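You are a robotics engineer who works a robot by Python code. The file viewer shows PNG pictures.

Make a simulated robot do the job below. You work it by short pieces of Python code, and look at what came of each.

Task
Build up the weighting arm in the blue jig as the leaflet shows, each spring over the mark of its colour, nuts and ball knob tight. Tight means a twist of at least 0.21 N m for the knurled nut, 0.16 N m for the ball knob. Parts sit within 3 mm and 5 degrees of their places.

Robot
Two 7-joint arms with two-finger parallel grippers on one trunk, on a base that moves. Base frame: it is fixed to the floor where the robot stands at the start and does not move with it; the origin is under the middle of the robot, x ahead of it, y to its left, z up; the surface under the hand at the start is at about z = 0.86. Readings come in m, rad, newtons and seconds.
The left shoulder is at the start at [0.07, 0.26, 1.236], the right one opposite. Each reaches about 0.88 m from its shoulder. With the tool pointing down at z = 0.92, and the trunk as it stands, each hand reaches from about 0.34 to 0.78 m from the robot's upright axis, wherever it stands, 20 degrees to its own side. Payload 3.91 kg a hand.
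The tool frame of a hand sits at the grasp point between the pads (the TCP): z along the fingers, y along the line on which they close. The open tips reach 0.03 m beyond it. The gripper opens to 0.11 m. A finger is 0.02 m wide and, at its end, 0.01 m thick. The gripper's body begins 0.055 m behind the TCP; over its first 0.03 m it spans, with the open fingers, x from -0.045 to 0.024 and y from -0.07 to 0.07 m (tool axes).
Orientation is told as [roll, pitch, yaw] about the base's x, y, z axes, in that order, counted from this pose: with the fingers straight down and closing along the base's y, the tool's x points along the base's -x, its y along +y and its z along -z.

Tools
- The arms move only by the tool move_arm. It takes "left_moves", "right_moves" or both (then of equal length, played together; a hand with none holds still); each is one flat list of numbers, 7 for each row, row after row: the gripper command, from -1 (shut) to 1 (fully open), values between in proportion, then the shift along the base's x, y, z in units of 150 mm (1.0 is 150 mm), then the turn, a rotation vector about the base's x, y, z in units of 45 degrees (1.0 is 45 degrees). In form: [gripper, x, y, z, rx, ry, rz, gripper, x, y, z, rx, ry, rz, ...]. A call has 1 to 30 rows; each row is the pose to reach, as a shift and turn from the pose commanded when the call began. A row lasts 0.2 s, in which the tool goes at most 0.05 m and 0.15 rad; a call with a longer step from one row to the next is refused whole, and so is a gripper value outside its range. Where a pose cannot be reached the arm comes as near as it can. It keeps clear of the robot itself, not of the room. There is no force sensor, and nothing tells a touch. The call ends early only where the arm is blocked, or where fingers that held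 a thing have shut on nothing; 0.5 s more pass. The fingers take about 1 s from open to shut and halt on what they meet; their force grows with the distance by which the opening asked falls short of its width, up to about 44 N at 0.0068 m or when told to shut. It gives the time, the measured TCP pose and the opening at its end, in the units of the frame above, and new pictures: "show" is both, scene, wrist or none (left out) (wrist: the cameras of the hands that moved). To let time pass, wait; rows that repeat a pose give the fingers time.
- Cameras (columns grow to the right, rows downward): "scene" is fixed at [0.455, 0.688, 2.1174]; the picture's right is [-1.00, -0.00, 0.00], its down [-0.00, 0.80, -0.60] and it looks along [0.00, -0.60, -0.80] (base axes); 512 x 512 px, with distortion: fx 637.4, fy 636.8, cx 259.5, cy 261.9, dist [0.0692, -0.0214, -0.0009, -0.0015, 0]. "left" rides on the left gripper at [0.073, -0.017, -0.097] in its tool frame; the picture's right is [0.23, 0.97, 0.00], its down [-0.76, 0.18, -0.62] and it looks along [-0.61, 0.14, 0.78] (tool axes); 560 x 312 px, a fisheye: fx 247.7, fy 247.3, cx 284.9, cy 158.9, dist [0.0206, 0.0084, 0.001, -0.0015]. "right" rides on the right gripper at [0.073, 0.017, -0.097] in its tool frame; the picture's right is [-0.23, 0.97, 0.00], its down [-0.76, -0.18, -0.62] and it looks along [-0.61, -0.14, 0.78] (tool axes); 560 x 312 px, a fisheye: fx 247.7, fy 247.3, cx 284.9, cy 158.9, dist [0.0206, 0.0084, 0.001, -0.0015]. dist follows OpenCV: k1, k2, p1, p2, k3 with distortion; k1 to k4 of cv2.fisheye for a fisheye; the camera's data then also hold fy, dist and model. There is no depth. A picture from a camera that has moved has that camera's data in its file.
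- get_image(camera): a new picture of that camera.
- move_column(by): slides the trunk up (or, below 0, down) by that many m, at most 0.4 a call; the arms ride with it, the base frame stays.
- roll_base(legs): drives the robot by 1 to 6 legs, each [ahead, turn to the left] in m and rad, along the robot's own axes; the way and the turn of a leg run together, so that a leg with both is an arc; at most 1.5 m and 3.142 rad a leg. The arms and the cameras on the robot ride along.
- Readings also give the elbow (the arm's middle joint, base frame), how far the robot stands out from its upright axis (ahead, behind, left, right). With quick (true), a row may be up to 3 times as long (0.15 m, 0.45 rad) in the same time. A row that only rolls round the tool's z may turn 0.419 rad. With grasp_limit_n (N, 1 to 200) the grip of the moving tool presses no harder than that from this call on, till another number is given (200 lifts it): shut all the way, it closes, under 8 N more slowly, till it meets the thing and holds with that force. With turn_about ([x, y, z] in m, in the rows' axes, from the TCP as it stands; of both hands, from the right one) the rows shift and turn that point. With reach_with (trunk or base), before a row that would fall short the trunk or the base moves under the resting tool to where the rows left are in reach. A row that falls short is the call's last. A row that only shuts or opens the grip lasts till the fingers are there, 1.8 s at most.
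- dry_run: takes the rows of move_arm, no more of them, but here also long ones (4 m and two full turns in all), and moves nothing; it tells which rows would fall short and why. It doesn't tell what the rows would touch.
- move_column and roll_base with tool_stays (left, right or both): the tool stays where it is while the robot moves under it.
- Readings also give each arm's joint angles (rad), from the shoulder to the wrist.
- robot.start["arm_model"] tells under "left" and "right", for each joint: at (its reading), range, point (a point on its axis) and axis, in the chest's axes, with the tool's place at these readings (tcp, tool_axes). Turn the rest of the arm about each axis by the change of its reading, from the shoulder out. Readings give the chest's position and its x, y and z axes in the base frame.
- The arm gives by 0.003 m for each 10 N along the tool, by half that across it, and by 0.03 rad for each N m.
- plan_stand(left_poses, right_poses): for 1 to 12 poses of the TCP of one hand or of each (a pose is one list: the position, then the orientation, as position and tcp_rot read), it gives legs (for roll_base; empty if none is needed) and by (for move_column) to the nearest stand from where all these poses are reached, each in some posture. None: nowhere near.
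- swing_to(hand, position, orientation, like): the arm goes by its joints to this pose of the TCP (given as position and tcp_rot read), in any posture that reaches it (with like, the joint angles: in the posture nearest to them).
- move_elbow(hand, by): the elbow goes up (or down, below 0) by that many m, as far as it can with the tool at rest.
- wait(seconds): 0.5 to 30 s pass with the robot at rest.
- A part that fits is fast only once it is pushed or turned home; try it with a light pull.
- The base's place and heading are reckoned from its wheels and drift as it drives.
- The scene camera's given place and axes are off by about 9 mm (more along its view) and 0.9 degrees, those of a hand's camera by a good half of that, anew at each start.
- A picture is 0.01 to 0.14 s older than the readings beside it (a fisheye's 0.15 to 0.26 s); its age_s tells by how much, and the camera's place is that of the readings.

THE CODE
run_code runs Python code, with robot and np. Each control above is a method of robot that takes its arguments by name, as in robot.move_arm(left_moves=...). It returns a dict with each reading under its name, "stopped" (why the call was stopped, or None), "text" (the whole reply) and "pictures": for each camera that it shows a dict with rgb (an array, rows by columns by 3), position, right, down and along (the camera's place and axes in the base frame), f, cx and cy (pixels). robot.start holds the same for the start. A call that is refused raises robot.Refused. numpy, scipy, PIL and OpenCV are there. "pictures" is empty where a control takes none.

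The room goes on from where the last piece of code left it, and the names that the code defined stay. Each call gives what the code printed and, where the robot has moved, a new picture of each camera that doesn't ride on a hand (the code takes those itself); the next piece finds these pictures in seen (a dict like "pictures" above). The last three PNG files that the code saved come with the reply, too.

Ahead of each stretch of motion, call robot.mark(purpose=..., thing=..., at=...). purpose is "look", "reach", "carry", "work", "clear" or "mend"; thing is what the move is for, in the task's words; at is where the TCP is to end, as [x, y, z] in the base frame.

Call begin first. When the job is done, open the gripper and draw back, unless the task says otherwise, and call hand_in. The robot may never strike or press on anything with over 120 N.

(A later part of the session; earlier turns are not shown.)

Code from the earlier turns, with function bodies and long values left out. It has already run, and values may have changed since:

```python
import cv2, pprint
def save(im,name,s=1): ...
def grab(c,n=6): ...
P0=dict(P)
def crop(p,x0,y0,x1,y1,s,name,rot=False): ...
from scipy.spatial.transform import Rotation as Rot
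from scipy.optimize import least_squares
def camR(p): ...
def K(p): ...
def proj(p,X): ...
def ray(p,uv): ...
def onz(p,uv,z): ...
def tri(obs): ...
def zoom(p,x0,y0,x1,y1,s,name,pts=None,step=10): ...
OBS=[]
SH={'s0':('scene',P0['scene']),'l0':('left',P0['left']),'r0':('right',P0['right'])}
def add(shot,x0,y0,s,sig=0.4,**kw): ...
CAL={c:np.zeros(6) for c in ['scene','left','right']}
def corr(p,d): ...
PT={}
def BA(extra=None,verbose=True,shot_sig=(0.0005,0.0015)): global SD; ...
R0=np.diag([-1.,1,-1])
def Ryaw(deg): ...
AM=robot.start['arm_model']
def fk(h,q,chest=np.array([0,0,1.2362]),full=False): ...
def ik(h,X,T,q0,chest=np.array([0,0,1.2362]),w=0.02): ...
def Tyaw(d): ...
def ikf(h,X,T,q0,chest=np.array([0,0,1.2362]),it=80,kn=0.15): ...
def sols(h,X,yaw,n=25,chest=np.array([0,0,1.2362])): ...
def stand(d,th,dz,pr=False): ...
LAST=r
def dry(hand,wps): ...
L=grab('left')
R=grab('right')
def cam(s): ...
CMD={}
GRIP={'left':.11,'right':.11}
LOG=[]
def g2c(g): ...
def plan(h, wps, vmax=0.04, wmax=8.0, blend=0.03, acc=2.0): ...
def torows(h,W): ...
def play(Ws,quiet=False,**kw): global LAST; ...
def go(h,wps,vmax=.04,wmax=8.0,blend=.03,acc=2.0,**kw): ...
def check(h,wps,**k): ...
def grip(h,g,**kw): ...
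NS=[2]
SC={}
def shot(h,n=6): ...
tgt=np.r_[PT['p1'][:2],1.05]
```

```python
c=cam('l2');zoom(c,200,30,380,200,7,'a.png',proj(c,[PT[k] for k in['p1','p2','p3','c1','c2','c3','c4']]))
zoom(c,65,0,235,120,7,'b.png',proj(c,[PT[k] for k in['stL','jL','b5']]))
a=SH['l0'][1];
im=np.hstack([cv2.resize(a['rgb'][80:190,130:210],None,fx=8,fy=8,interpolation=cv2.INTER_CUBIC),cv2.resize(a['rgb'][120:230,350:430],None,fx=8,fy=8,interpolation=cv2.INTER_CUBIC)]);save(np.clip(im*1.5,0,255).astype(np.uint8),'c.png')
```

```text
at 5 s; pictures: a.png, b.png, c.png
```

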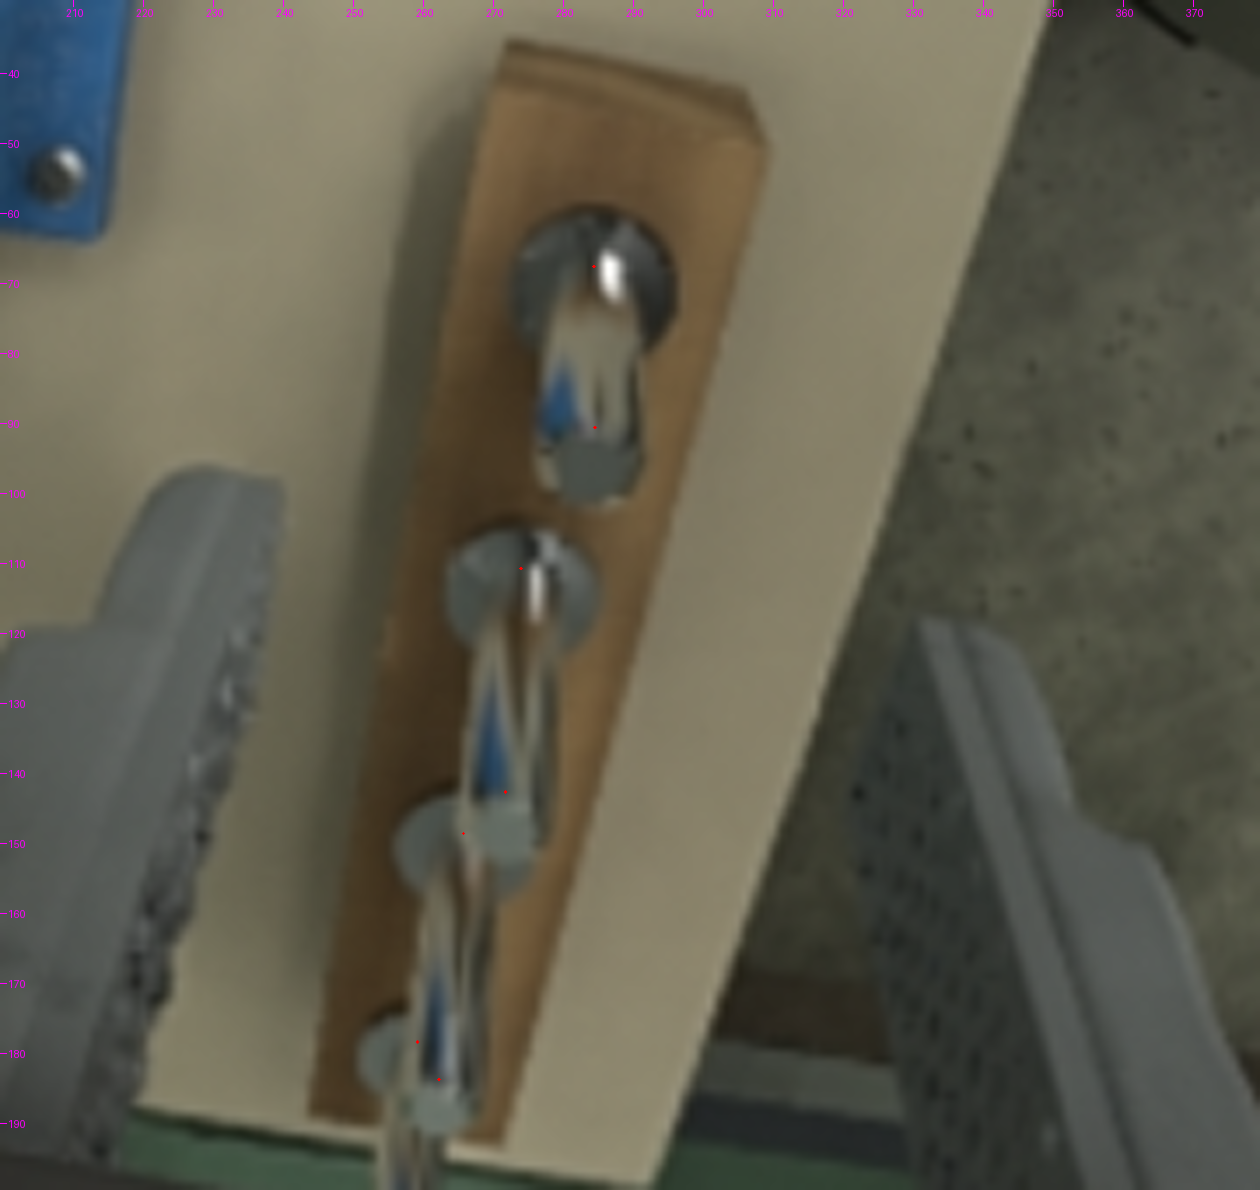

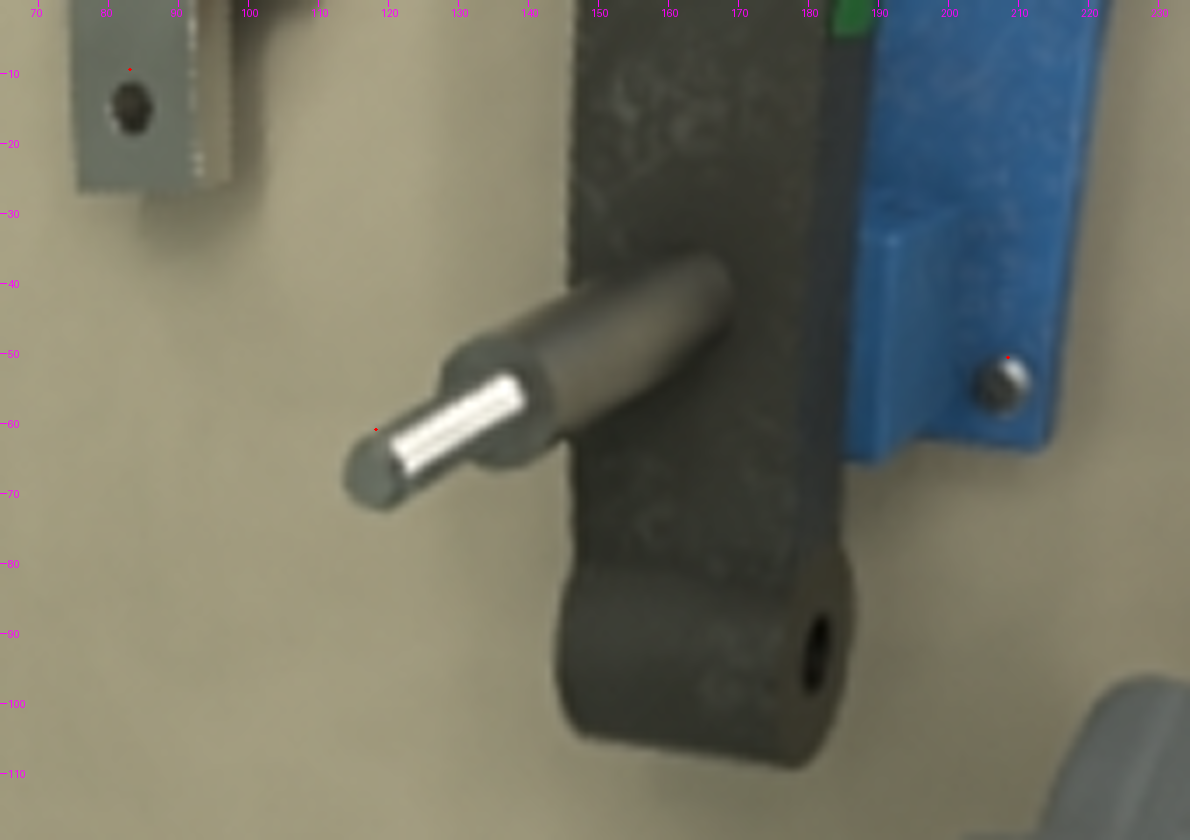

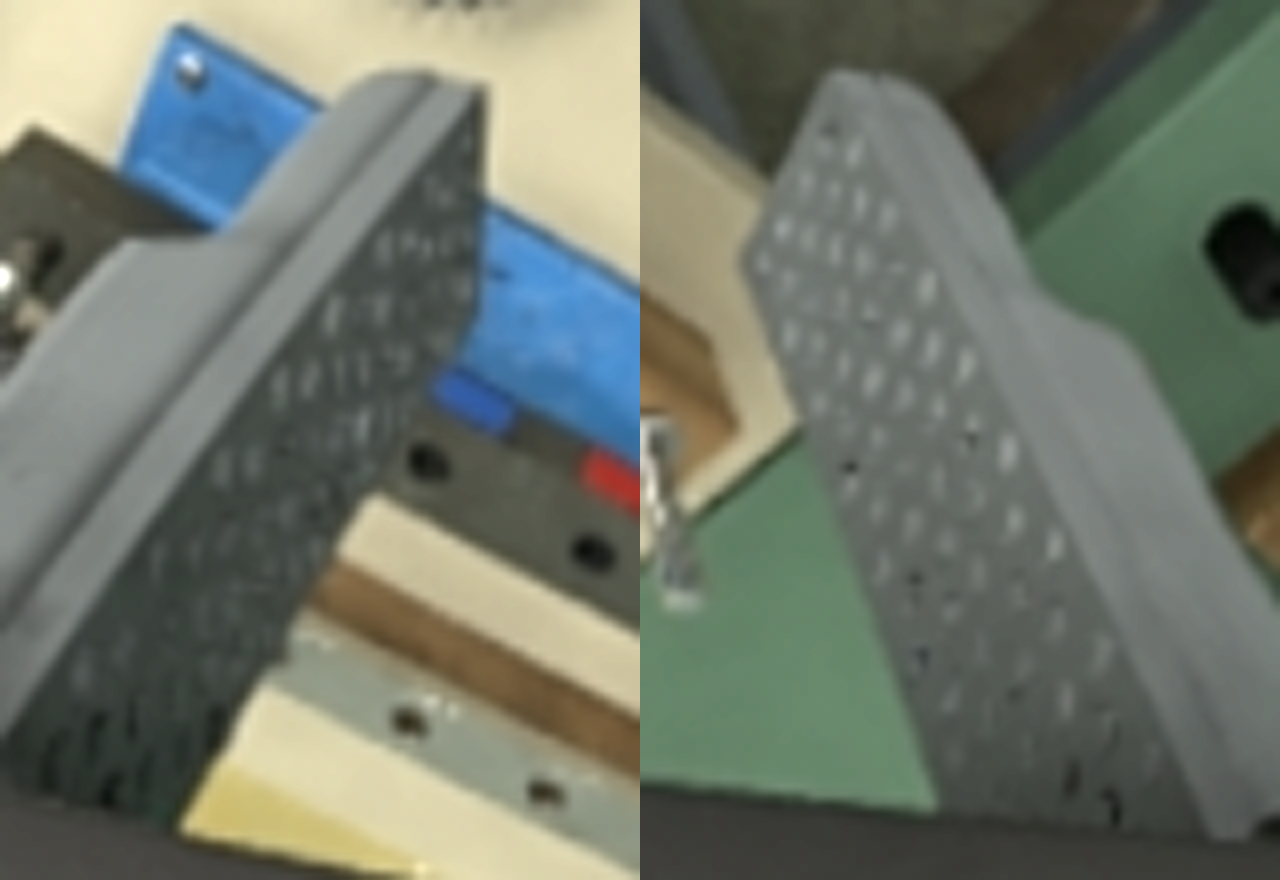

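```python
add('l2',200,30,7,sig=.5,p1=(590,470),p2=(504,832),p3=(437,1114),c1=(594,292),c2=(522,596),c3=(463,850),jL=(56,176))
add('l2',65,0,7,sig=.5,b5=(131,108),stL=(375,476))
NOM={}
for h,sg in[('left',1),('right',-1)]:
    al=np.array([-.6063,.1419*sg,.7825]);al/=np.linalg.norm(al);ri=np.array([.2279*sg,.9737,0]);ri-=al*(ri@al);ri/=np.linalg.norm(ri)
    p={k:v for k,v in P0[h].items() if k!='rgb'};p.update(position=np.array([.073,-.0171*sg,-.097]),right=ri,down=np.cross(al,ri),along=al);NOM[h]=p
def place(p,X,T):
    q=dict(p);q['position']=X+T@p['position']
    for k in('right','down','along'): q[k]=T@p[k]
    return q
def tcp_of(s):
    h,p=SH[s];T=camR(p)@camR(NOM[h]).T;T=Rot.from_matrix(T);X=p['position']-T.apply(NOM[h]['position'])
    if SC.get(s):
        c,y,r=SC[s];Xs=[X,np.array(r[h+'_position']),c];Ts=[T,Rot.from_euler('xyz',r[h+'_tcp_rot'])*Rot.from_matrix(R0),Rot.from_matrix(Tyaw(y))]
        return np.average(Xs,0,[1,1,1.5]),Rot.concatenate(Ts).mean([1,1,.5]).as_matrix()
    return X,T.as_matrix()
FO={'left':[(.11,1,-1,(190.1,90.0)),(.11,-1,-1,(189.25,120.5)),(.11,1,1,(373.25,128.25)),(.11,-1,1,(362.25,152.5)),(.0512,1,-1,(240.07,98.07)),(.0512,1,1,(330.9,117.6)),(.0512,-1,1,(319.9,143.8))],'right':[]}
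STAND={'s0':0,'l0':0,'r0':0};CUR=[1]
from scipy.sparse import lil_matrix
FP=np.zeros(3);ST={}
def BA(extra=None,show=(),ssig=(.0006,.002)):
    global FP,SD
    cnt={}
    for o in OBS: cnt[o[1]]=cnt.get(o[1],0)+1
    names=[k for k in cnt if cnt[k]>1]
    for k in names:
        if k not in PT: PT[k]=tri([(SH[o[0]][1],o[2]) for o in OBS if o[1]==k])[0]
    cams=list(CAL);shots=[s for s in SH if any(o[0]==s for o in OBS)]
    for s in shots: STAND.setdefault(s,CUR[0])
    so={s:[o for o in OBS if o[0]==s and o[1] in names] for s in shots}
    idx={s:[names.index(o[1]) for o in so[s]] for s in shots};uv={s:np.array([o[2] for o in so[s]]) for s in shots};sg={s:np.array([o[3] for o in so[s]])[:,None] for s in shots}
    TP={s:tcp_of(s) for s in shots if SH[s][0]!='scene'}
    nst=CUR[0];n1=21+3*nst;n0=n1+6*len(shots)
    x0=np.r_[np.concatenate([CAL[c] for c in cams]),FP,np.zeros(3*nst),np.zeros(6*len(shots)),np.concatenate([PT[k] for k in names])]
    def mk(x):
        cal={c:x[6*i:6*i+6] for i,c in enumerate(cams)};hc={h:corr(NOM[h],cal[h]) for h in NOM};out={}
        st=x[21:n1].reshape(-1,3)
        for i,s in enumerate(shots):
            c,p=SH[s];d=x[n1+6*i:n1+6*i+6]
            q=corr(p,cal[c]) if c=='scene' else place(hc[c],TP[s][0]+d[:3],Rot.from_rotvec(d[3:]).as_matrix()@TP[s][1])
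            if STAND[s]<nst:
                e=st[STAND[s]:].sum(0);q=place(q,np.r_[e[:2],0],Rot.from_euler('z',e[2]).as_matrix())
            q['rgb']=p['rgb'];out[s]=q
        return cal,hc,out
    def f(x):
        cal,hc,cs=mk(x);pts=x[n0:].reshape(-1,3);r=[];fp=x[18:21]
        for i,s in enumerate(shots):
            r.append(((proj(cs[s],pts[idx[s]])-uv[s])/sg[s]).ravel());r.append(x[n1+6*i:n1+6*i+6]/np.repeat(ssig,3)/(1 if SC.get(s) else 1.7))
        for c in cams: r.append(cal[c]/(np.array([.006,.006,.01,.01,.01,.01])*(1 if c=='scene' else .55)))
        for h in FO:
            if FO[h]: r.append(((proj(hc[h],[[a*(.01+fp[0]),b*(g/2+fp[1]),.03+fp[2]] for g,a,b,_ in FO[h]])-[o[3] for o in FO[h]])/.6).ravel())
        r.append(fp/[.001,.0007,.0007]);r.append((x[21:n1].reshape(-1,3)/[.002,.002,.008]).ravel())
        if extra: r.append(np.atleast_1d(extra(dict(zip(names,pts)))))
        return np.concatenate(r)
    res=least_squares(f,x0,x_scale=.001,loss='soft_l1',f_scale=2);x=res.x
    cal,hc,cs=mk(x);CAL.update(cal);FP=x[18:21];PT.update(zip(names,x[n0:].reshape(-1,3)));CAMS.update(cs);HC.update(hc)
    s_=np.sqrt(np.diag(np.linalg.inv(res.jac.T@res.jac)))
    print('cost',round(res.cost,1),len(res.fun)-len(x),'FP',FP,'stand',x[21:n1])
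    for i,c in enumerate(cams): print(c,cal[c],s_[6*i:6*i+6])
    for i,s in enumerate(shots):
        print(s,np.round(x[n1+6*i:n1+6*i+6]*1000,1),end=' ')
        for o in so[s]:
            e=proj(cs[s],PT[o[1]])[0]-o[2]
            if np.linalg.norm(e)>2.5*o[3]: print('res',o[1],np.round(e,1),end=' ')
        print()
    for k in show: i=names.index(k);print(k,PT[k],np.round(s_[n0+3*i:n0+3*i+3]*1000,1))
CAMS={};HC={}
def cam(s):
    if s in CAMS: return CAMS[s]
    h,p=SH[s];q=place(HC[h],*tcp_of(s));q['rgb']=p['rgb'];return q
def flat(pt):
    r=[]
    for g in(['hB','hR','hY','hG'],['b0','b1','b2','b3','b4','b5'],['p1','p2','p3','p4'],['c1','c2','c3','c4'],['sB','sR','sY','sG'],['gS','gM','gB','g3','g4'],['stL','stR'],['nA','nB'],['jL','jR']):
        z=np.array([pt[k][2] for k in g]);r+=list((z-z.mean())/.0002)
    return r
BA(flat,['p1','c1','p2','c2','p3','p4','hG','hY','hR','hB','stL','stR','b5','sB','nA','jL'])
a=SH['r0'][1];
im=np.hstack([cv2.resize(a['rgb'][125:235,130:210],None,fx=8,fy=8,interpolation=cv2.INTER_CUBIC),cv2.resize(a['rgb'][80:190,370:450],None,fx=8,fy=8,interpolation=cv2.INTER_CUBIC)]);save(np.clip(im*1.3,0,255).astype(np.uint8),'c.png')
a=SH['r1'][1];
im=np.hstack([cv2.resize(a['rgb'][125:235,130:210],None,fx=8,fy=8,interpolation=cv2.INTER_CUBIC),cv2.resize(a['rgb'][80:190,370:450],None,fx=8,fy=8,interpolation=cv2.INTER_CUBIC)]);save(np.clip(im*1.3,0,255).astype(np.uint8),'b.png')
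```

```text
cost 29.3 251 FP [-0.0001  0.0011 -0.0001] stand [-0.0006  0.0015  0.0039]
scene [ 0.001  -0.0021  0.0032  0.0018  0.0002 -0.009 ] [0.0036 0.0039 0.0049 0.0026 0.0027 0.0032]
left [ 0.0018  0.0019  0.0011  0.0041 -0.0016  0.0002] [0.0005 0.0006 0.0013 0.0027 0.0029 0.0023]
right [-0.0016 -0.0013  0.0072 -0.0037  0.0038  0.0056] [0.0021 0.002  0.0021 0.0034 0.0031 0.0031]
s0 [ 0. -0. -0. -0.  0.  0.] 
l0 [ 0.3  0.8  0.6 -0.5 -0.1  1.3] 
r0 [-0.4 -0.3  0.3  0.6 -1.  -0.7] 
l1 [ 0.   0.3  0.2 -0.1  0.1  2.3] 
r1 [ 0.4  0.1 -0.6  1.2 -1.4  0.2] 
l2 [-0.1 -0.3 -0.2 -0.7 -0.2 -1. ] 
p1 [0.5276 0.0875 0.9709] [0.8 1.  1.9]
c1 [0.5276 0.0875 0.9075] [0.9 1.1 2.1]
p2 [0.5468 0.1339 0.9709] [0.9 1.3 1.9]
c2 [0.5471 0.1342 0.9075] [0.9 1.3 2.1]
p3 [0.5665 0.1809 0.9709] [1.  1.6 1.9]
p4 [0.5858 0.2257 0.9709] [1.4 1.7 1.9]
hG [ 0.6139 -0.0192  0.9249] [1.3 1.  2.1]
hY [ 0.5945 -0.0655  0.9249] [1.3 1.  2.1]
hR [ 0.5752 -0.1117  0.9249] [1.3 1.  2.1]
hB [ 0.5558 -0.1582  0.9249] [1.3 1.  2.1]
stL [0.633  0.0272 0.9987] [1.5 1.  2.1]
stR [ 0.5364 -0.2037  0.9987] [1.8 1.8 2.1]
b5 [ 0.7462 -0.0413  0.8863] [1.8 1.2 2.3]
sB [ 0.3685 -0.2361  0.9029] [1.2 1.2 2.3]
nA [ 0.3793 -0.6555  0.8743] [2.2 2.9 2.6]
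jL [0.6119 0.0612 0.8698] [1.2 1.1 2.3]
at 5 s; pictures: c.png, b.png
```

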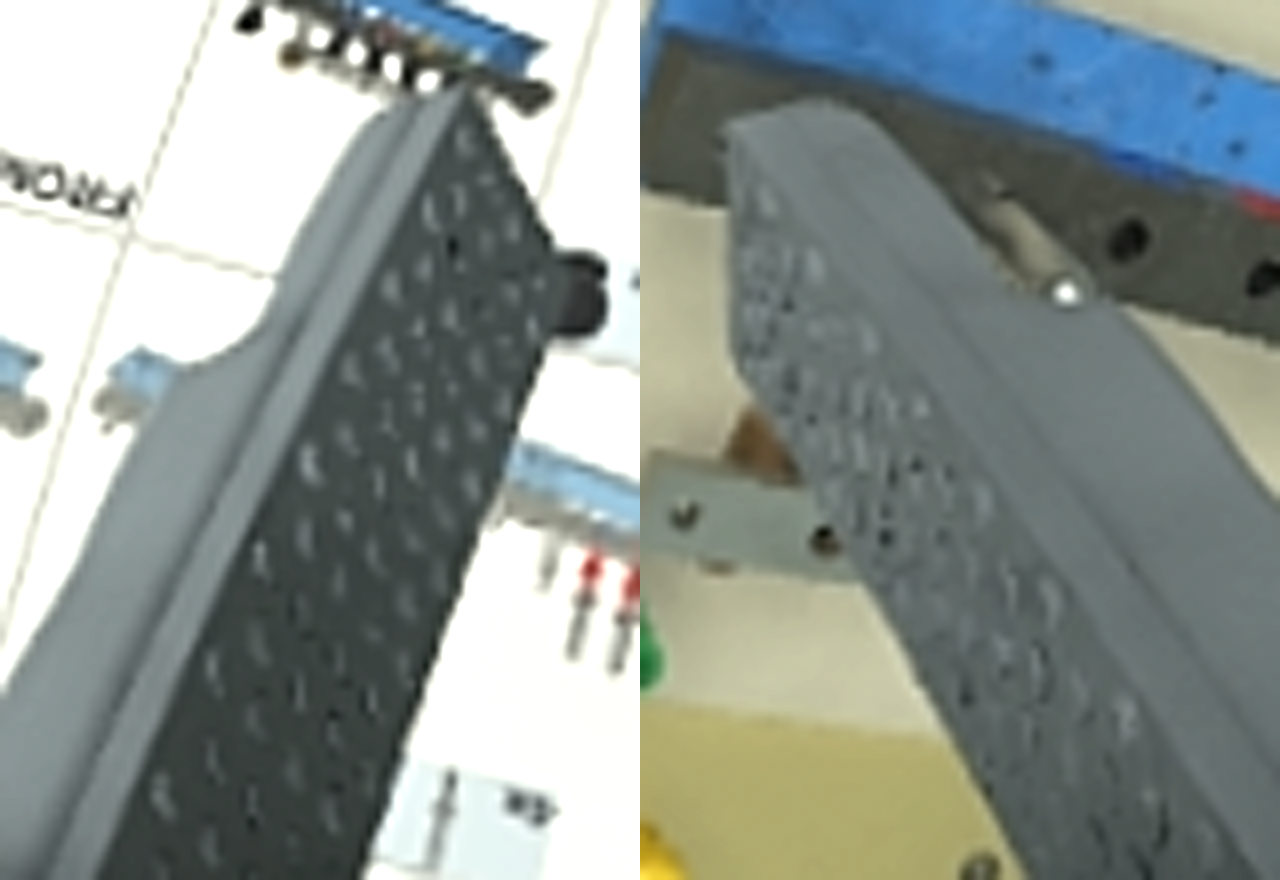

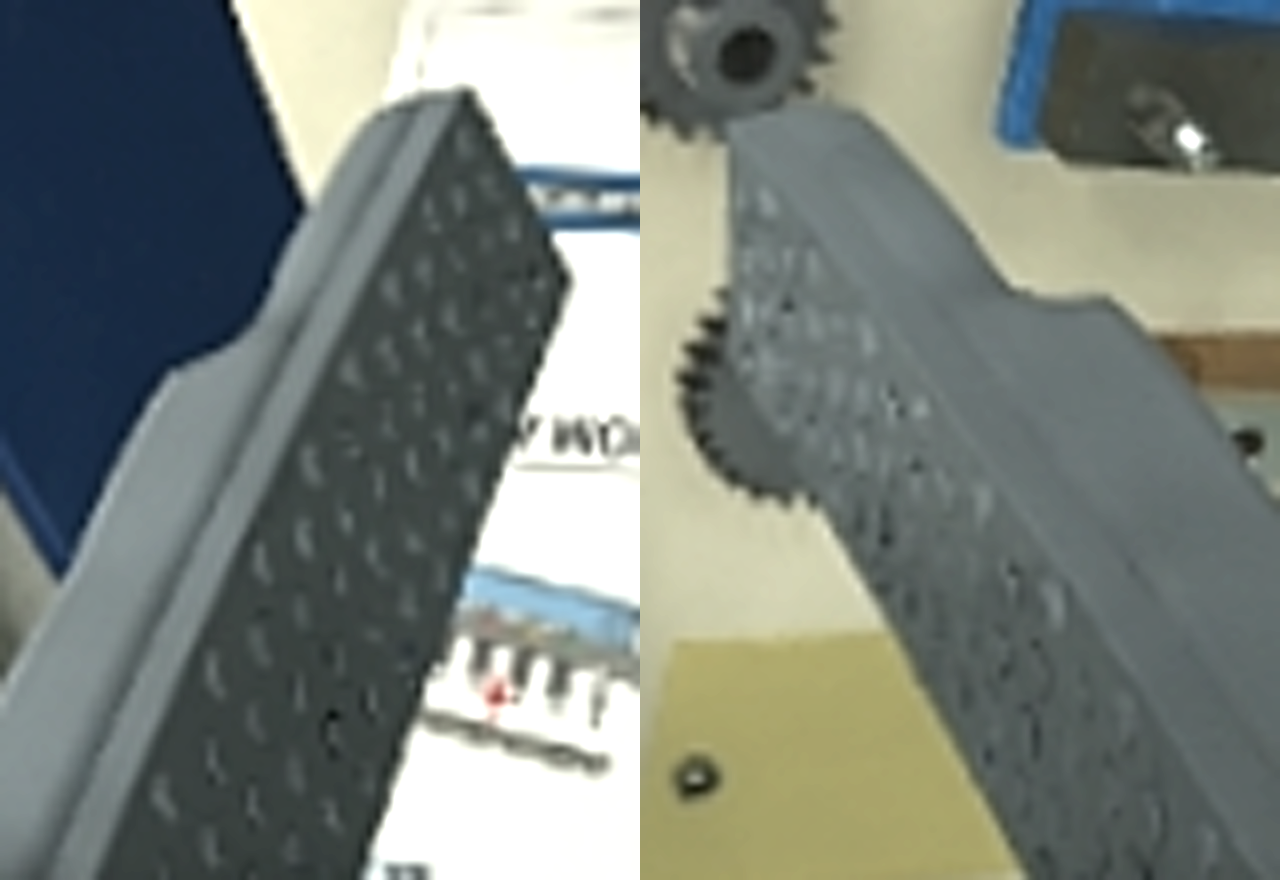

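```python
FO['right']=[(.11,1,-1,(188.1,135.75)),(.11,-1,-1,(201.25,159.4)),(.11,1,1,(380.4,95.0)),(.11,-1,1,(380.9,125.25))]
def cons(pt):
    r=flat(pt)
    for g in(['stR','hB','hR','hY','hG','stL'],['b0','b1','b2','b3','b4','b5'],['c1','c2','c3','c4']):
        X=np.array([pt[k][:2] for k in g]);t=(np.arange(len(g))-(len(g)-1)/2)*.05;d=t@X;d/=np.linalg.norm(d)
        r+=list(((X-X.mean(0)-np.outer(t,d))/(.0004 if g[0]=='c1' else .0001)).ravel())
    return r
BA(cons,['p1','c1','p2','c2','p3','p4','hG','hY','hR','hB','stL','stR','stK','b5','sB','nA','jL'])
xy=(PT['p1'][:2]+PT['c1'][:2])/2
go('left',[(np.r_[xy,1.01],67,.04),(np.r_[xy,.968],67,.032)],vmax=.03)
s=shot('left');c=cam(s)
def circ(C,r,n=24): a=np.linspace(0,2*np.pi,n,endpoint=False);return np.asarray(C)+r*np.c_[np.cos(a),np.sin(a),0*a]
zoom(c,180,40,400,220,6,'a.png',proj(c,np.r_[circ(PT['p1'],.005),circ(PT['c1'],.012),circ(PT['c2'],.012)]));save(c['rgb'],'b.png',2.5)
```

```text
cost 34.2 291 FP [-0.0002  0.001  -0.0002] stand [0.0001 0.0015 0.0034]
scene [ 0.0011 -0.003   0.0097  0.001   0.001  -0.0086] [0.0035 0.0038 0.0032 0.0024 0.0025 0.0027]
left [ 0.0017  0.002   0.0015  0.0052 -0.0013  0.0014] [0.0004 0.0006 0.0012 0.0026 0.0026 0.0021]
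right [ 0.0002 -0.0041  0.0077 -0.0051  0.0044  0.0059] [0.0005 0.0007 0.0011 0.0033 0.0027 0.0022]
s0 [-0.  0. -0. -0.  0.  0.] 
l0 [ 0.3  0.8  0.3 -0.2 -0.2  1.3] 
r0 [-0.3 -0.2  0.6  0.9 -1.4 -1.4] 
l1 [ 0.3  0.4 -0.2  0.2 -0.3  2.2] 
r1 [ 0.9  0.2 -0.5  1.9 -1.7 -0.9] 
l2 [-0.4 -0.4 -0.1 -0.9  0.1 -1.6] 
p1 [0.5272 0.087  0.972 ] [0.8 0.9 1.6]
c1 [0.5271 0.0872 0.9089] [0.8 0.9 1.7]
p2 [0.5462 0.133  0.972 ] [0.8 1.  1.6]
c2 [0.5465 0.1333 0.9089] [0.9 1.  1.7]
p3 [0.5658 0.1795 0.972 ] [0.9 1.2 1.6]
p4 [0.5849 0.2243 0.972 ] [1.3 1.4 1.6]
hG [ 0.6125 -0.0191  0.9262] [0.9 0.8 1.6]
hY [ 0.5932 -0.0652  0.9262] [0.9 0.8 1.6]
hR [ 0.5738 -0.1113  0.9262] [0.9 0.7 1.6]
hB [ 0.5545 -0.1574  0.9262] [1.  0.7 1.6]
stL [0.6319 0.027  0.9994] [0.9 0.8 1.5]
stR [ 0.5351 -0.2035  0.9994] [1.1 0.7 1.5]
stK [ 0.5094 -0.2673  0.9525] [1.6 1.4 2.4]
b5 [ 0.744  -0.0417  0.8878] [1.1 1.  1.7]
sB [ 0.3681 -0.2348  0.9041] [0.9 0.8 1.7]
nA [ 0.3784 -0.6514  0.8757] [1.6 1.5 2.1]
jL [0.6107 0.0607 0.8713] [1.  0.9 1.7]
left t 6.2 cmd [0.5271 0.0871 0.968 ] 67.0 err mm [ 0.8 -0.2 -0.6] rot [ 0.06  0.   67.04] gap 0.0333 q [1.88, 0.461, -2.058, 2.063, -1.138, 0.089, -1.775] chest z 1.236
shot l3
at 6 s; pictures: scene, a.png, b.png
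```

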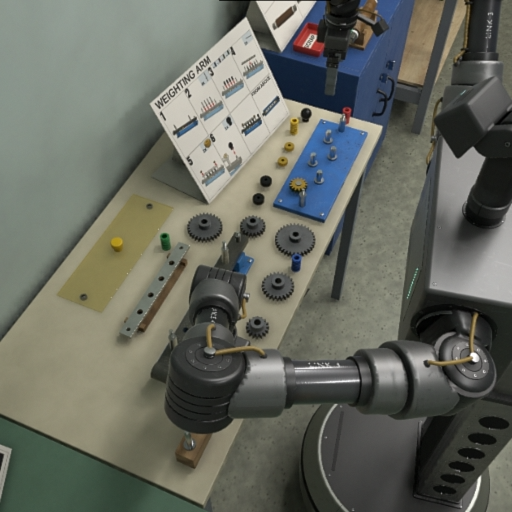

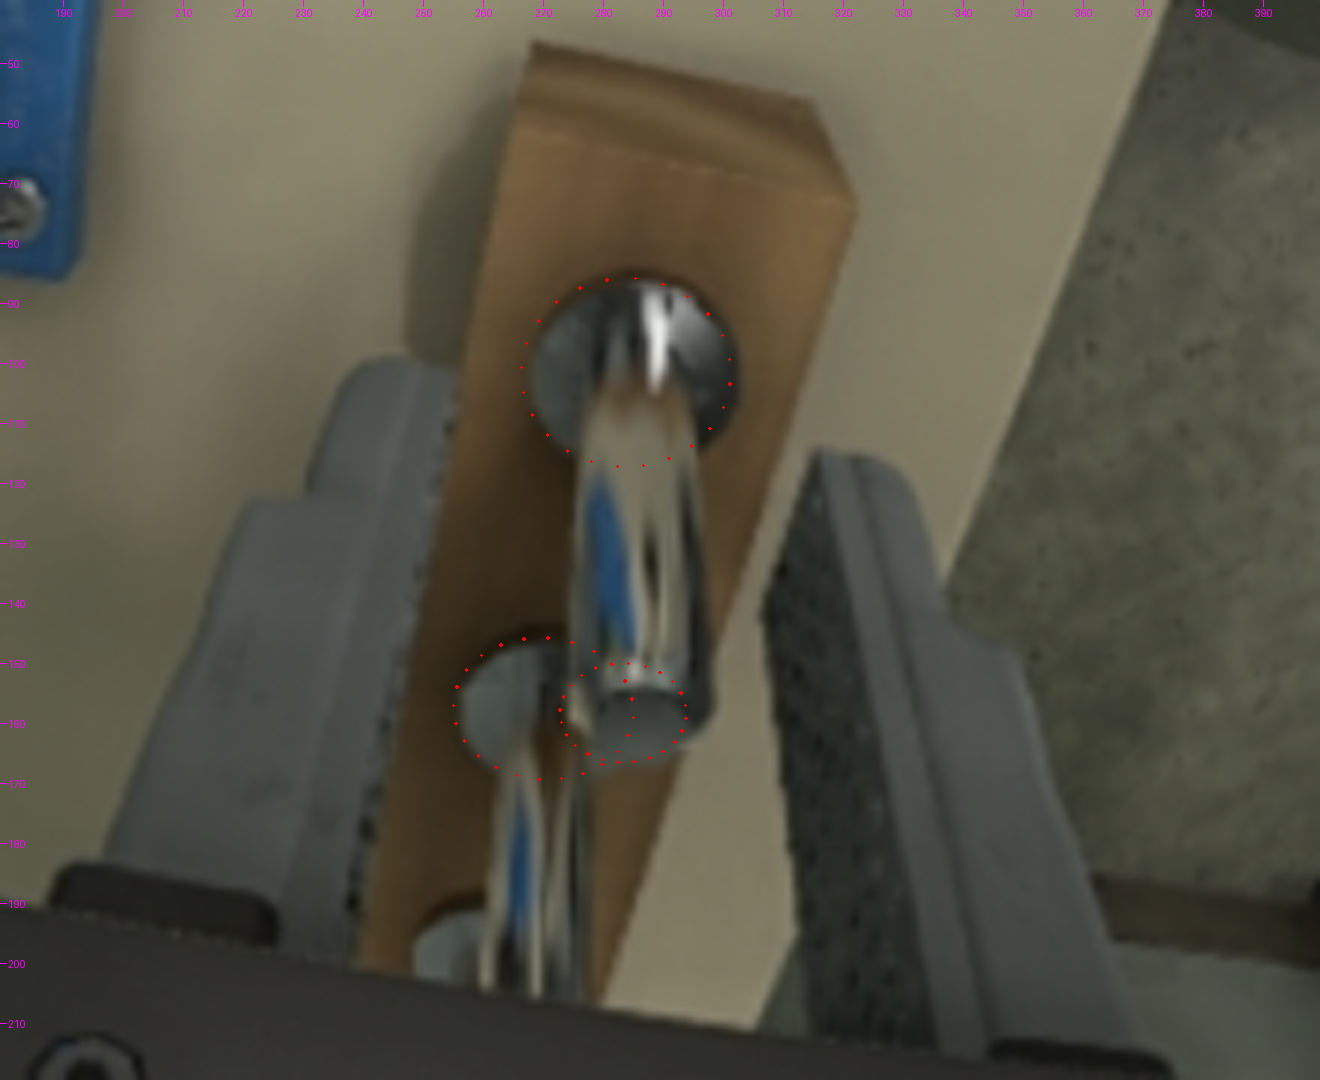

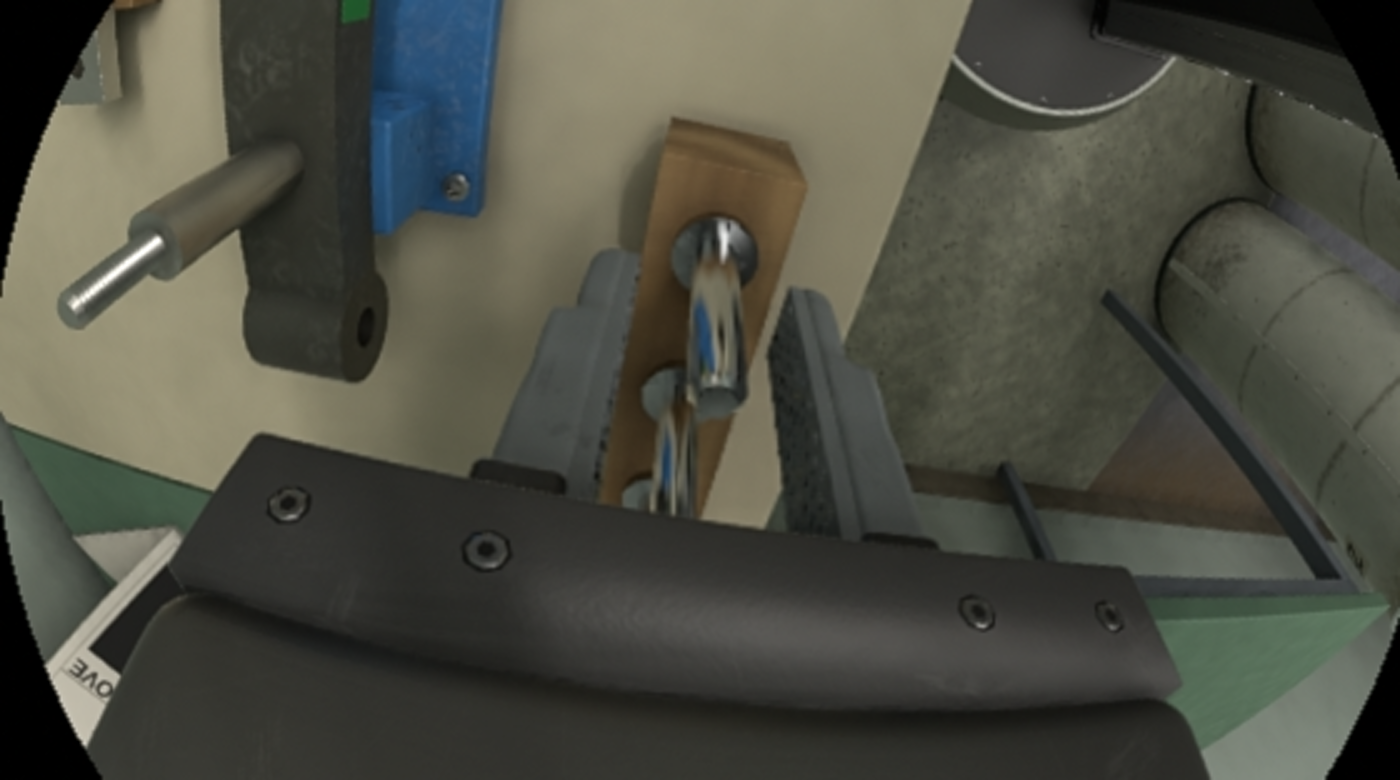

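```python
add('l3',180,40,6,sig=.5,p1=(641,724),c1=(636,374),jL=(13,211))
add('l3',0,0,2.5,sig=.6,stL=(72,310))
FO['left']+=[(.0333,1,-1,(180+461/6-.5,40+371/6-.5)),(.0333,1,1,(180+817/6-.5,40+448/6-.5)),(.0333,-1,1,(180+761/6-.5,40+610/6-.5))]
BA(cons,['p1','c1','hG','stL'])
grip('left',0,grasp_limit_n=20)
s=shot('left');c=cam(s);zoom(c,180,40,400,220,5,'b.png')
robot.mark(purpose='carry',thing='first plunger to the hole at the green mark',at=[*map(float,PT['hG'][:2]),0.988])
go('left',[(np.r_[CMD['left'][0][:2],1.05],),(np.r_[PT['hG'][:2],1.045],)],vmax=.03,blend=.025)
s=shot('left');c=cam(s)
zoom(c,180,0,400,180,6,'a.png',proj(c,np.r_[circ(PT['hG'],.005),circ(PT['hY'],.005),circ(PT['stL'],.003)]));save(c['rgb'],'c.png',2.5)
```

```text
cost 37.5 305 FP [-0.0002  0.0008 -0.0002] stand [-0.0001  0.0015  0.0037]
scene [ 0.0011 -0.0031  0.0104  0.0008  0.001  -0.0092] [0.0035 0.0038 0.0031 0.0024 0.0025 0.0027]
left [ 0.0016  0.0021  0.0018  0.0057 -0.0006  0.0013] [0.0004 0.0006 0.001  0.0025 0.0025 0.002 ]
right [ 0.0001 -0.0041  0.0081 -0.0046  0.0048  0.0057] [0.0005 0.0007 0.0009 0.0032 0.0027 0.0022]
s0 [-0. -0.  0. -0. -0. -0.] 
l0 [ 0.2  0.8  0.4 -0.2 -0.1  1.2] 
r0 [-0.2 -0.2  0.6  1.1 -1.4 -1.3] 
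l1 [ 0.1  0.4 -0.1  0.1 -0.   2.4] 
r1 [ 1.   0.3 -0.6  1.8 -1.6 -0.6] 
l2 [-1.  -0.2 -0.  -0.7  0.2 -2.1] 
l3 [ 0.5 -0.2 -0.1 -0.1 -0.1  0.3] 
p1 [0.5265 0.0874 0.9723] [0.6 0.8 1.3]
c1 [0.5265 0.0872 0.9088] [0.6 0.8 1.5]
hG [ 0.6122 -0.0189  0.9259] [0.8 0.6 1.4]
stL [0.6316 0.0273 0.9986] [0.8 0.6 1.2]
left t 8.0 cmd [0.5271 0.0871 0.968 ] 67.0 err mm [ 0.4 -0.2 -0.9] rot [ 0.23 -0.11 67.04] gap 0.0113 q [1.88, 0.457, -2.058, 2.063, -1.14, 0.089, -1.773] chest z 1.2359
shot l4
left t 10.1 cmd [ 0.6122 -0.0189  1.045 ] 67.0 err mm [ 0.3  0.1 -1.5] rot [ 0.   -0.11 67.04] gap 0.0112 q [1.974, 0.166, -2.039, 1.52, -1.196, 0.415, -1.988] chest z 1.2354
shot l5
at 10 s; pictures: scene, b.png, a.png, c.png
```

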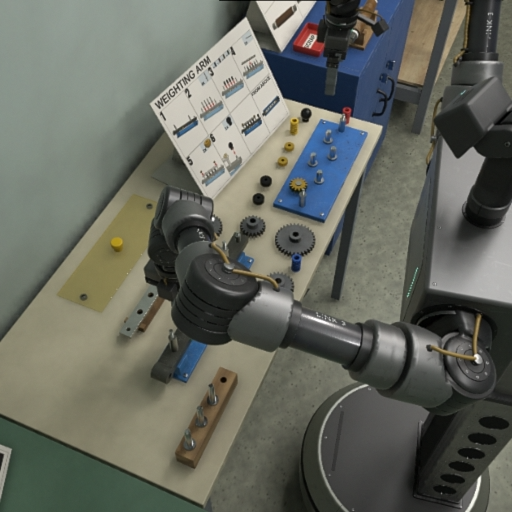

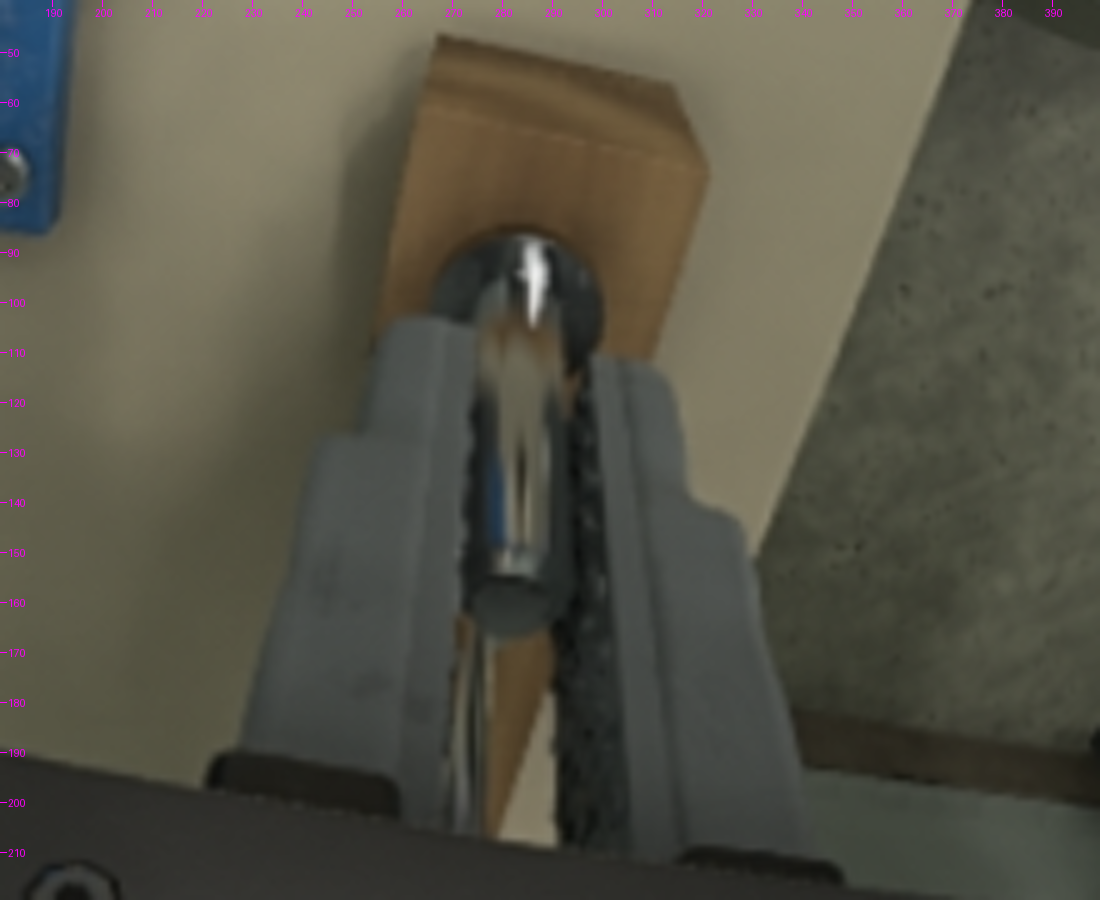

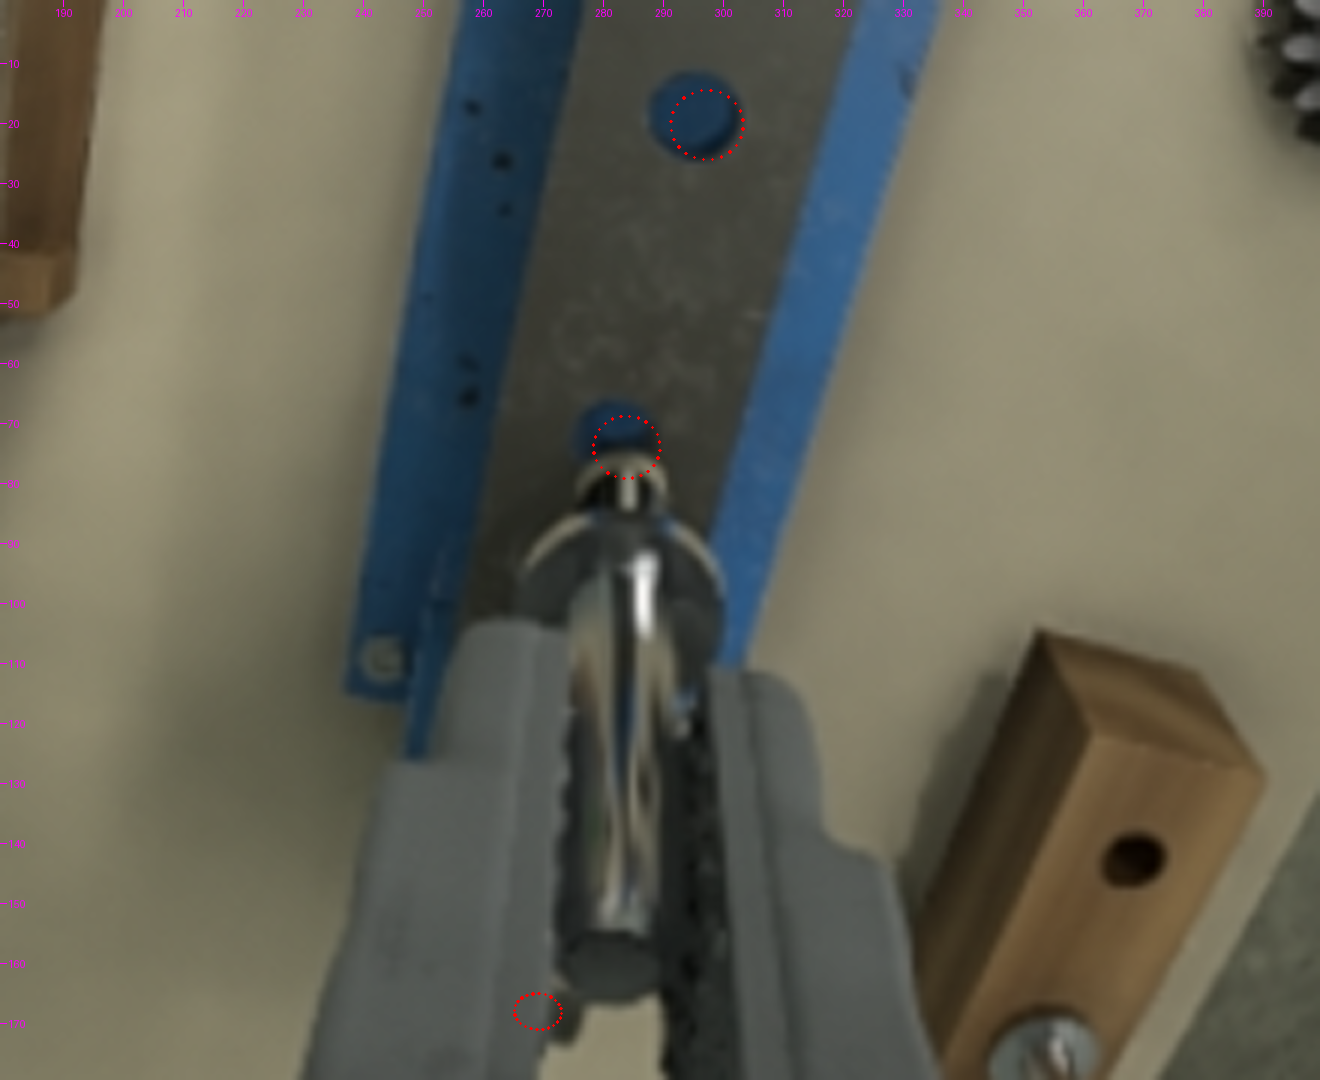

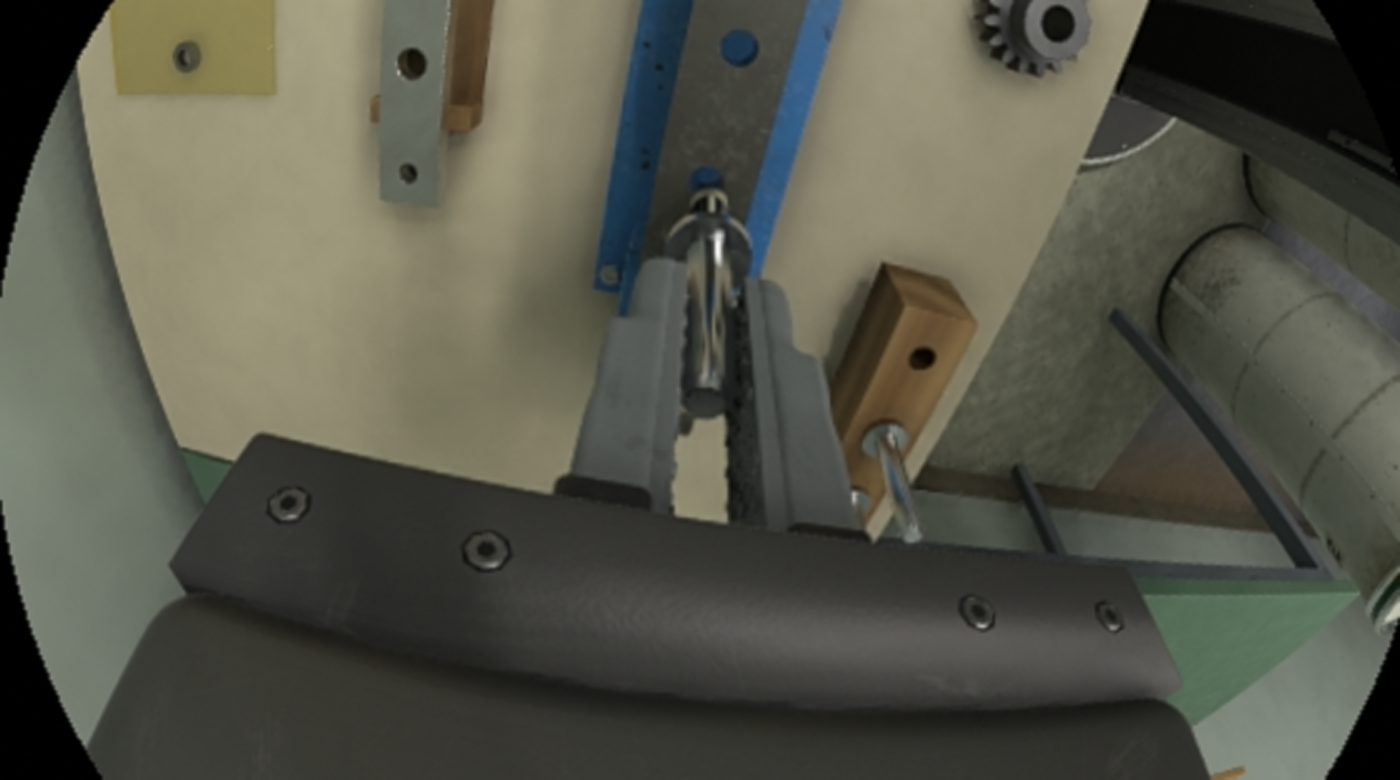

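```python
from scipy.ndimage import map_coordinates,gaussian_filter1d
def samp(c,X):
    uv=proj(c,X.reshape(-1,3));im=c['rgb'].astype(float)
    return np.stack([map_coordinates(im[...,k],[uv[:,1],uv[:,0]],order=3,mode='nearest') for k in range(3)],-1).reshape(X.shape[:-1]+(3,))
def fitcirc(c,C,r,arc=(0,360),w=.002,fixr=False,fn=None,it=3):
    # arc angles: 0 = toward the camera side of the row (-v), degrees ccw from above
    C=np.array(C,float);base=np.arctan2(-c['down'][1],-c['down'][0])
    arcs=arc if np.ndim(arc)==2 else [arc]
    a=base+np.radians(np.concatenate([np.arange(a0,a1,6.) for a0,a1 in arcs]));n=np.c_[np.cos(a),np.sin(a),0*a]
    for k in range(it):
        t=r+np.linspace(-w,w,41)*(1 if k==0 else .6);I=samp(c,C+n[:,None]*t[None,:,None])
        g=np.linalg.norm(np.gradient(I,axis=1),axis=2) if fn is None else np.gradient(fn(I),axis=1)
        g=gaussian_filter1d(g,1.5,axis=1);j=g.argmax(1);wt=np.sqrt(np.clip(g.max(1),0,None)/g.max())*((j>0)&(j<40));E=C+n*t[j][:,None]
        res=least_squares(lambda x:np.r_[wt*(np.linalg.norm(E[:,:2]-x[:2],axis=1)-x[2])/.0002,(x[2]-r)*(1e6 if fixr else 1)],np.r_[C[:2],r],loss='soft_l1',x_scale=.001)
        C[:2]=res.x[:2];r=res.x[2]
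    return C,r,E
def top(c,C,half=.03,yaw=67,px=600,circs=(),gain=1):
    # view from above on the plane z=C[2]; picture up = tool +x, picture right = tool +y
    T=Tyaw(yaw);t=(np.arange(px)+.5)/px*2*half-half
    X=np.asarray(C)+T[:,1]*t[None,:,None]-T[:,0]*t[:,None,None]
    uv=proj(c,X.reshape(-1,3)).reshape(px,px,2).astype(np.float32)
    im=np.clip(cv2.remap(c['rgb'],uv[...,0],uv[...,1],cv2.INTER_CUBIC)*float(gain),0,255).astype(np.uint8)
    for pts in circs:
        Y=np.atleast_2d(onz(c,proj(c,pts),C[2]))-C
        for y in Y: cv2.circle(im,(int((y@T[:,1]+half)/2/half*px),int((-y@T[:,0]+half)/2/half*px)),1,(255,0,0),-1)
    return im
def addX(s,k,X,sig=.4):
    OBS[:]=[o for o in OBS if not(o[0]==s and o[1]==k)];OBS.append((s,k,proj(cam(s),X)[0],sig))
def intool(s,X):
    c=cam(s);h=SH[s][0];return HC[h]['position']+camR(HC[h])@(camR(c).T@(np.asarray(X)-c['position']))
def fromtool(s,x):
    c=cam(s);h=SH[s][0];return c['position']+camR(c)@(camR(HC[h]).T@(np.asarray(x)-HC[h]['position']))
s='l5';c=cam(s);ims=[]
for k,r0,uv in[('hY',.0065,(295.4,19)),('b4',.007,(164.3,25)),('b5',.004,(163,69)),('gS',.007,(422.6,8.5))]:
    C,r,E=fitcirc(c,onz(c,uv,PT[k][2]),r0);print(k,C,r,C-PT[k]);addX(s,k,C);ims.append(top(c,C,.015,px=400,circs=[circ(C,r)]))
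C,r,E=fitcirc(c,onz(c,(282,72.5),PT['hG'][2]),.0065,arc=(-110,80),fixr=True,w=.001);print(C,C-PT['hG']);addX(s,'hG',C);ims.append(top(c,C,.015,px=400,circs=[circ(C,r)],gain=1.8))
print('hole in tool',intool(s,C))
for nm,z,r0,arc in[('top',-.0045,.0045,(0,360)),('collar',.061,.012,(-95,95)),('tip',.088,.006,(-80,80))]:
    C,r,E=fitcirc(c,fromtool(s,[0,0,z]),r0,arc=arc,w=.0015);print(nm,intool(s,C),r);ims.append(top(c,C,.015,px=400,circs=[circ(C,r)],gain=1.6))
save(np.vstack([np.hstack(ims[:4]),np.hstack(ims[4:])]),'a.png')
add(s,180,0,6,sig=.6,c2=(1045,1058))
BA(cons,['p2','c2','hG','stL']);print(intool(s,PT['hG']),intool('l3',PT['c1']),intool('l3',PT['p1']))
```

```text
hY [ 0.5944 -0.0665  0.9259] 0.006391956112680183 [ 0.0015 -0.0016  0.    ]
b4 [ 0.7261 -0.0891  0.8875] 0.0067840794906930185 [ 0.0018 -0.0016  0.    ]
b5 [ 0.7457 -0.0429  0.8874] 0.004537738508391429 [ 0.0021 -0.0016  0.    ]
gS [ 0.4601 -0.0635  0.8899] 0.00799304491900626 [ 0.0014 -0.0013  0.    ]
[ 0.6138 -0.02    0.9259] [ 0.0015 -0.0012  0.    ]
hole in tool [ 0.0004 -0.0011  0.1189]
top [-0.0004  0.0003 -0.0045] 0.005008236631002142
collar [ 0.0002 -0.0004  0.061 ] 0.01167230454078395
tip [ 0.0016 -0.0001  0.088 ] 0.00532622765945334
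cost 41.1 317 FP [-0.0002  0.0008 -0.0002] stand [0.     0.0013 0.0037]
scene [ 0.0012 -0.0033  0.0097  0.0006  0.0006 -0.0087] [0.0035 0.0037 0.003  0.0024 0.0024 0.0026]
left [ 0.0016  0.0019  0.002   0.0048 -0.0009  0.0016] [0.0004 0.0006 0.001  0.0023 0.0023 0.0019]
right [ 0.0001 -0.0042  0.0082 -0.0052  0.0045  0.0059] [0.0005 0.0006 0.0009 0.0032 0.0027 0.0022]
s0 [ 0. -0. -0. -0.  0.  0.] 
l0 [ 0.3  0.8  0.4 -0.4 -0.   1.3] 
r0 [-0.2 -0.3  0.6  1.1 -1.4 -1.4] 
l1 [ 0.2  0.3 -0.2 -0.1 -0.   2.4] 
r1 [ 1.   0.2 -0.6  1.7 -1.7 -0.9] 
l2 [-0.6 -0.5  0.2 -1.1 -0.3 -2.6] 
l3 [ 0.9 -0.5  0.  -0.1 -0.3 -0.1] 
l5 [-0.7  0.7 -0.3  0.5  0.9  0.5] 
p2 [0.5462 0.1329 0.9722] [0.7 0.9 1.3]
c2 [0.5465 0.1334 0.9089] [0.6 0.8 1.4]
hG [ 0.613  -0.0192  0.9255] [0.6 0.6 1.3]
stL [0.6323 0.027  0.9983] [0.6 0.6 1.2]
[ 0.0003 -0.0011  0.1189] [-0.      0.0019  0.0586] [-0.0002  0.0022 -0.0048]
at 10 s; pictures: a.png
```

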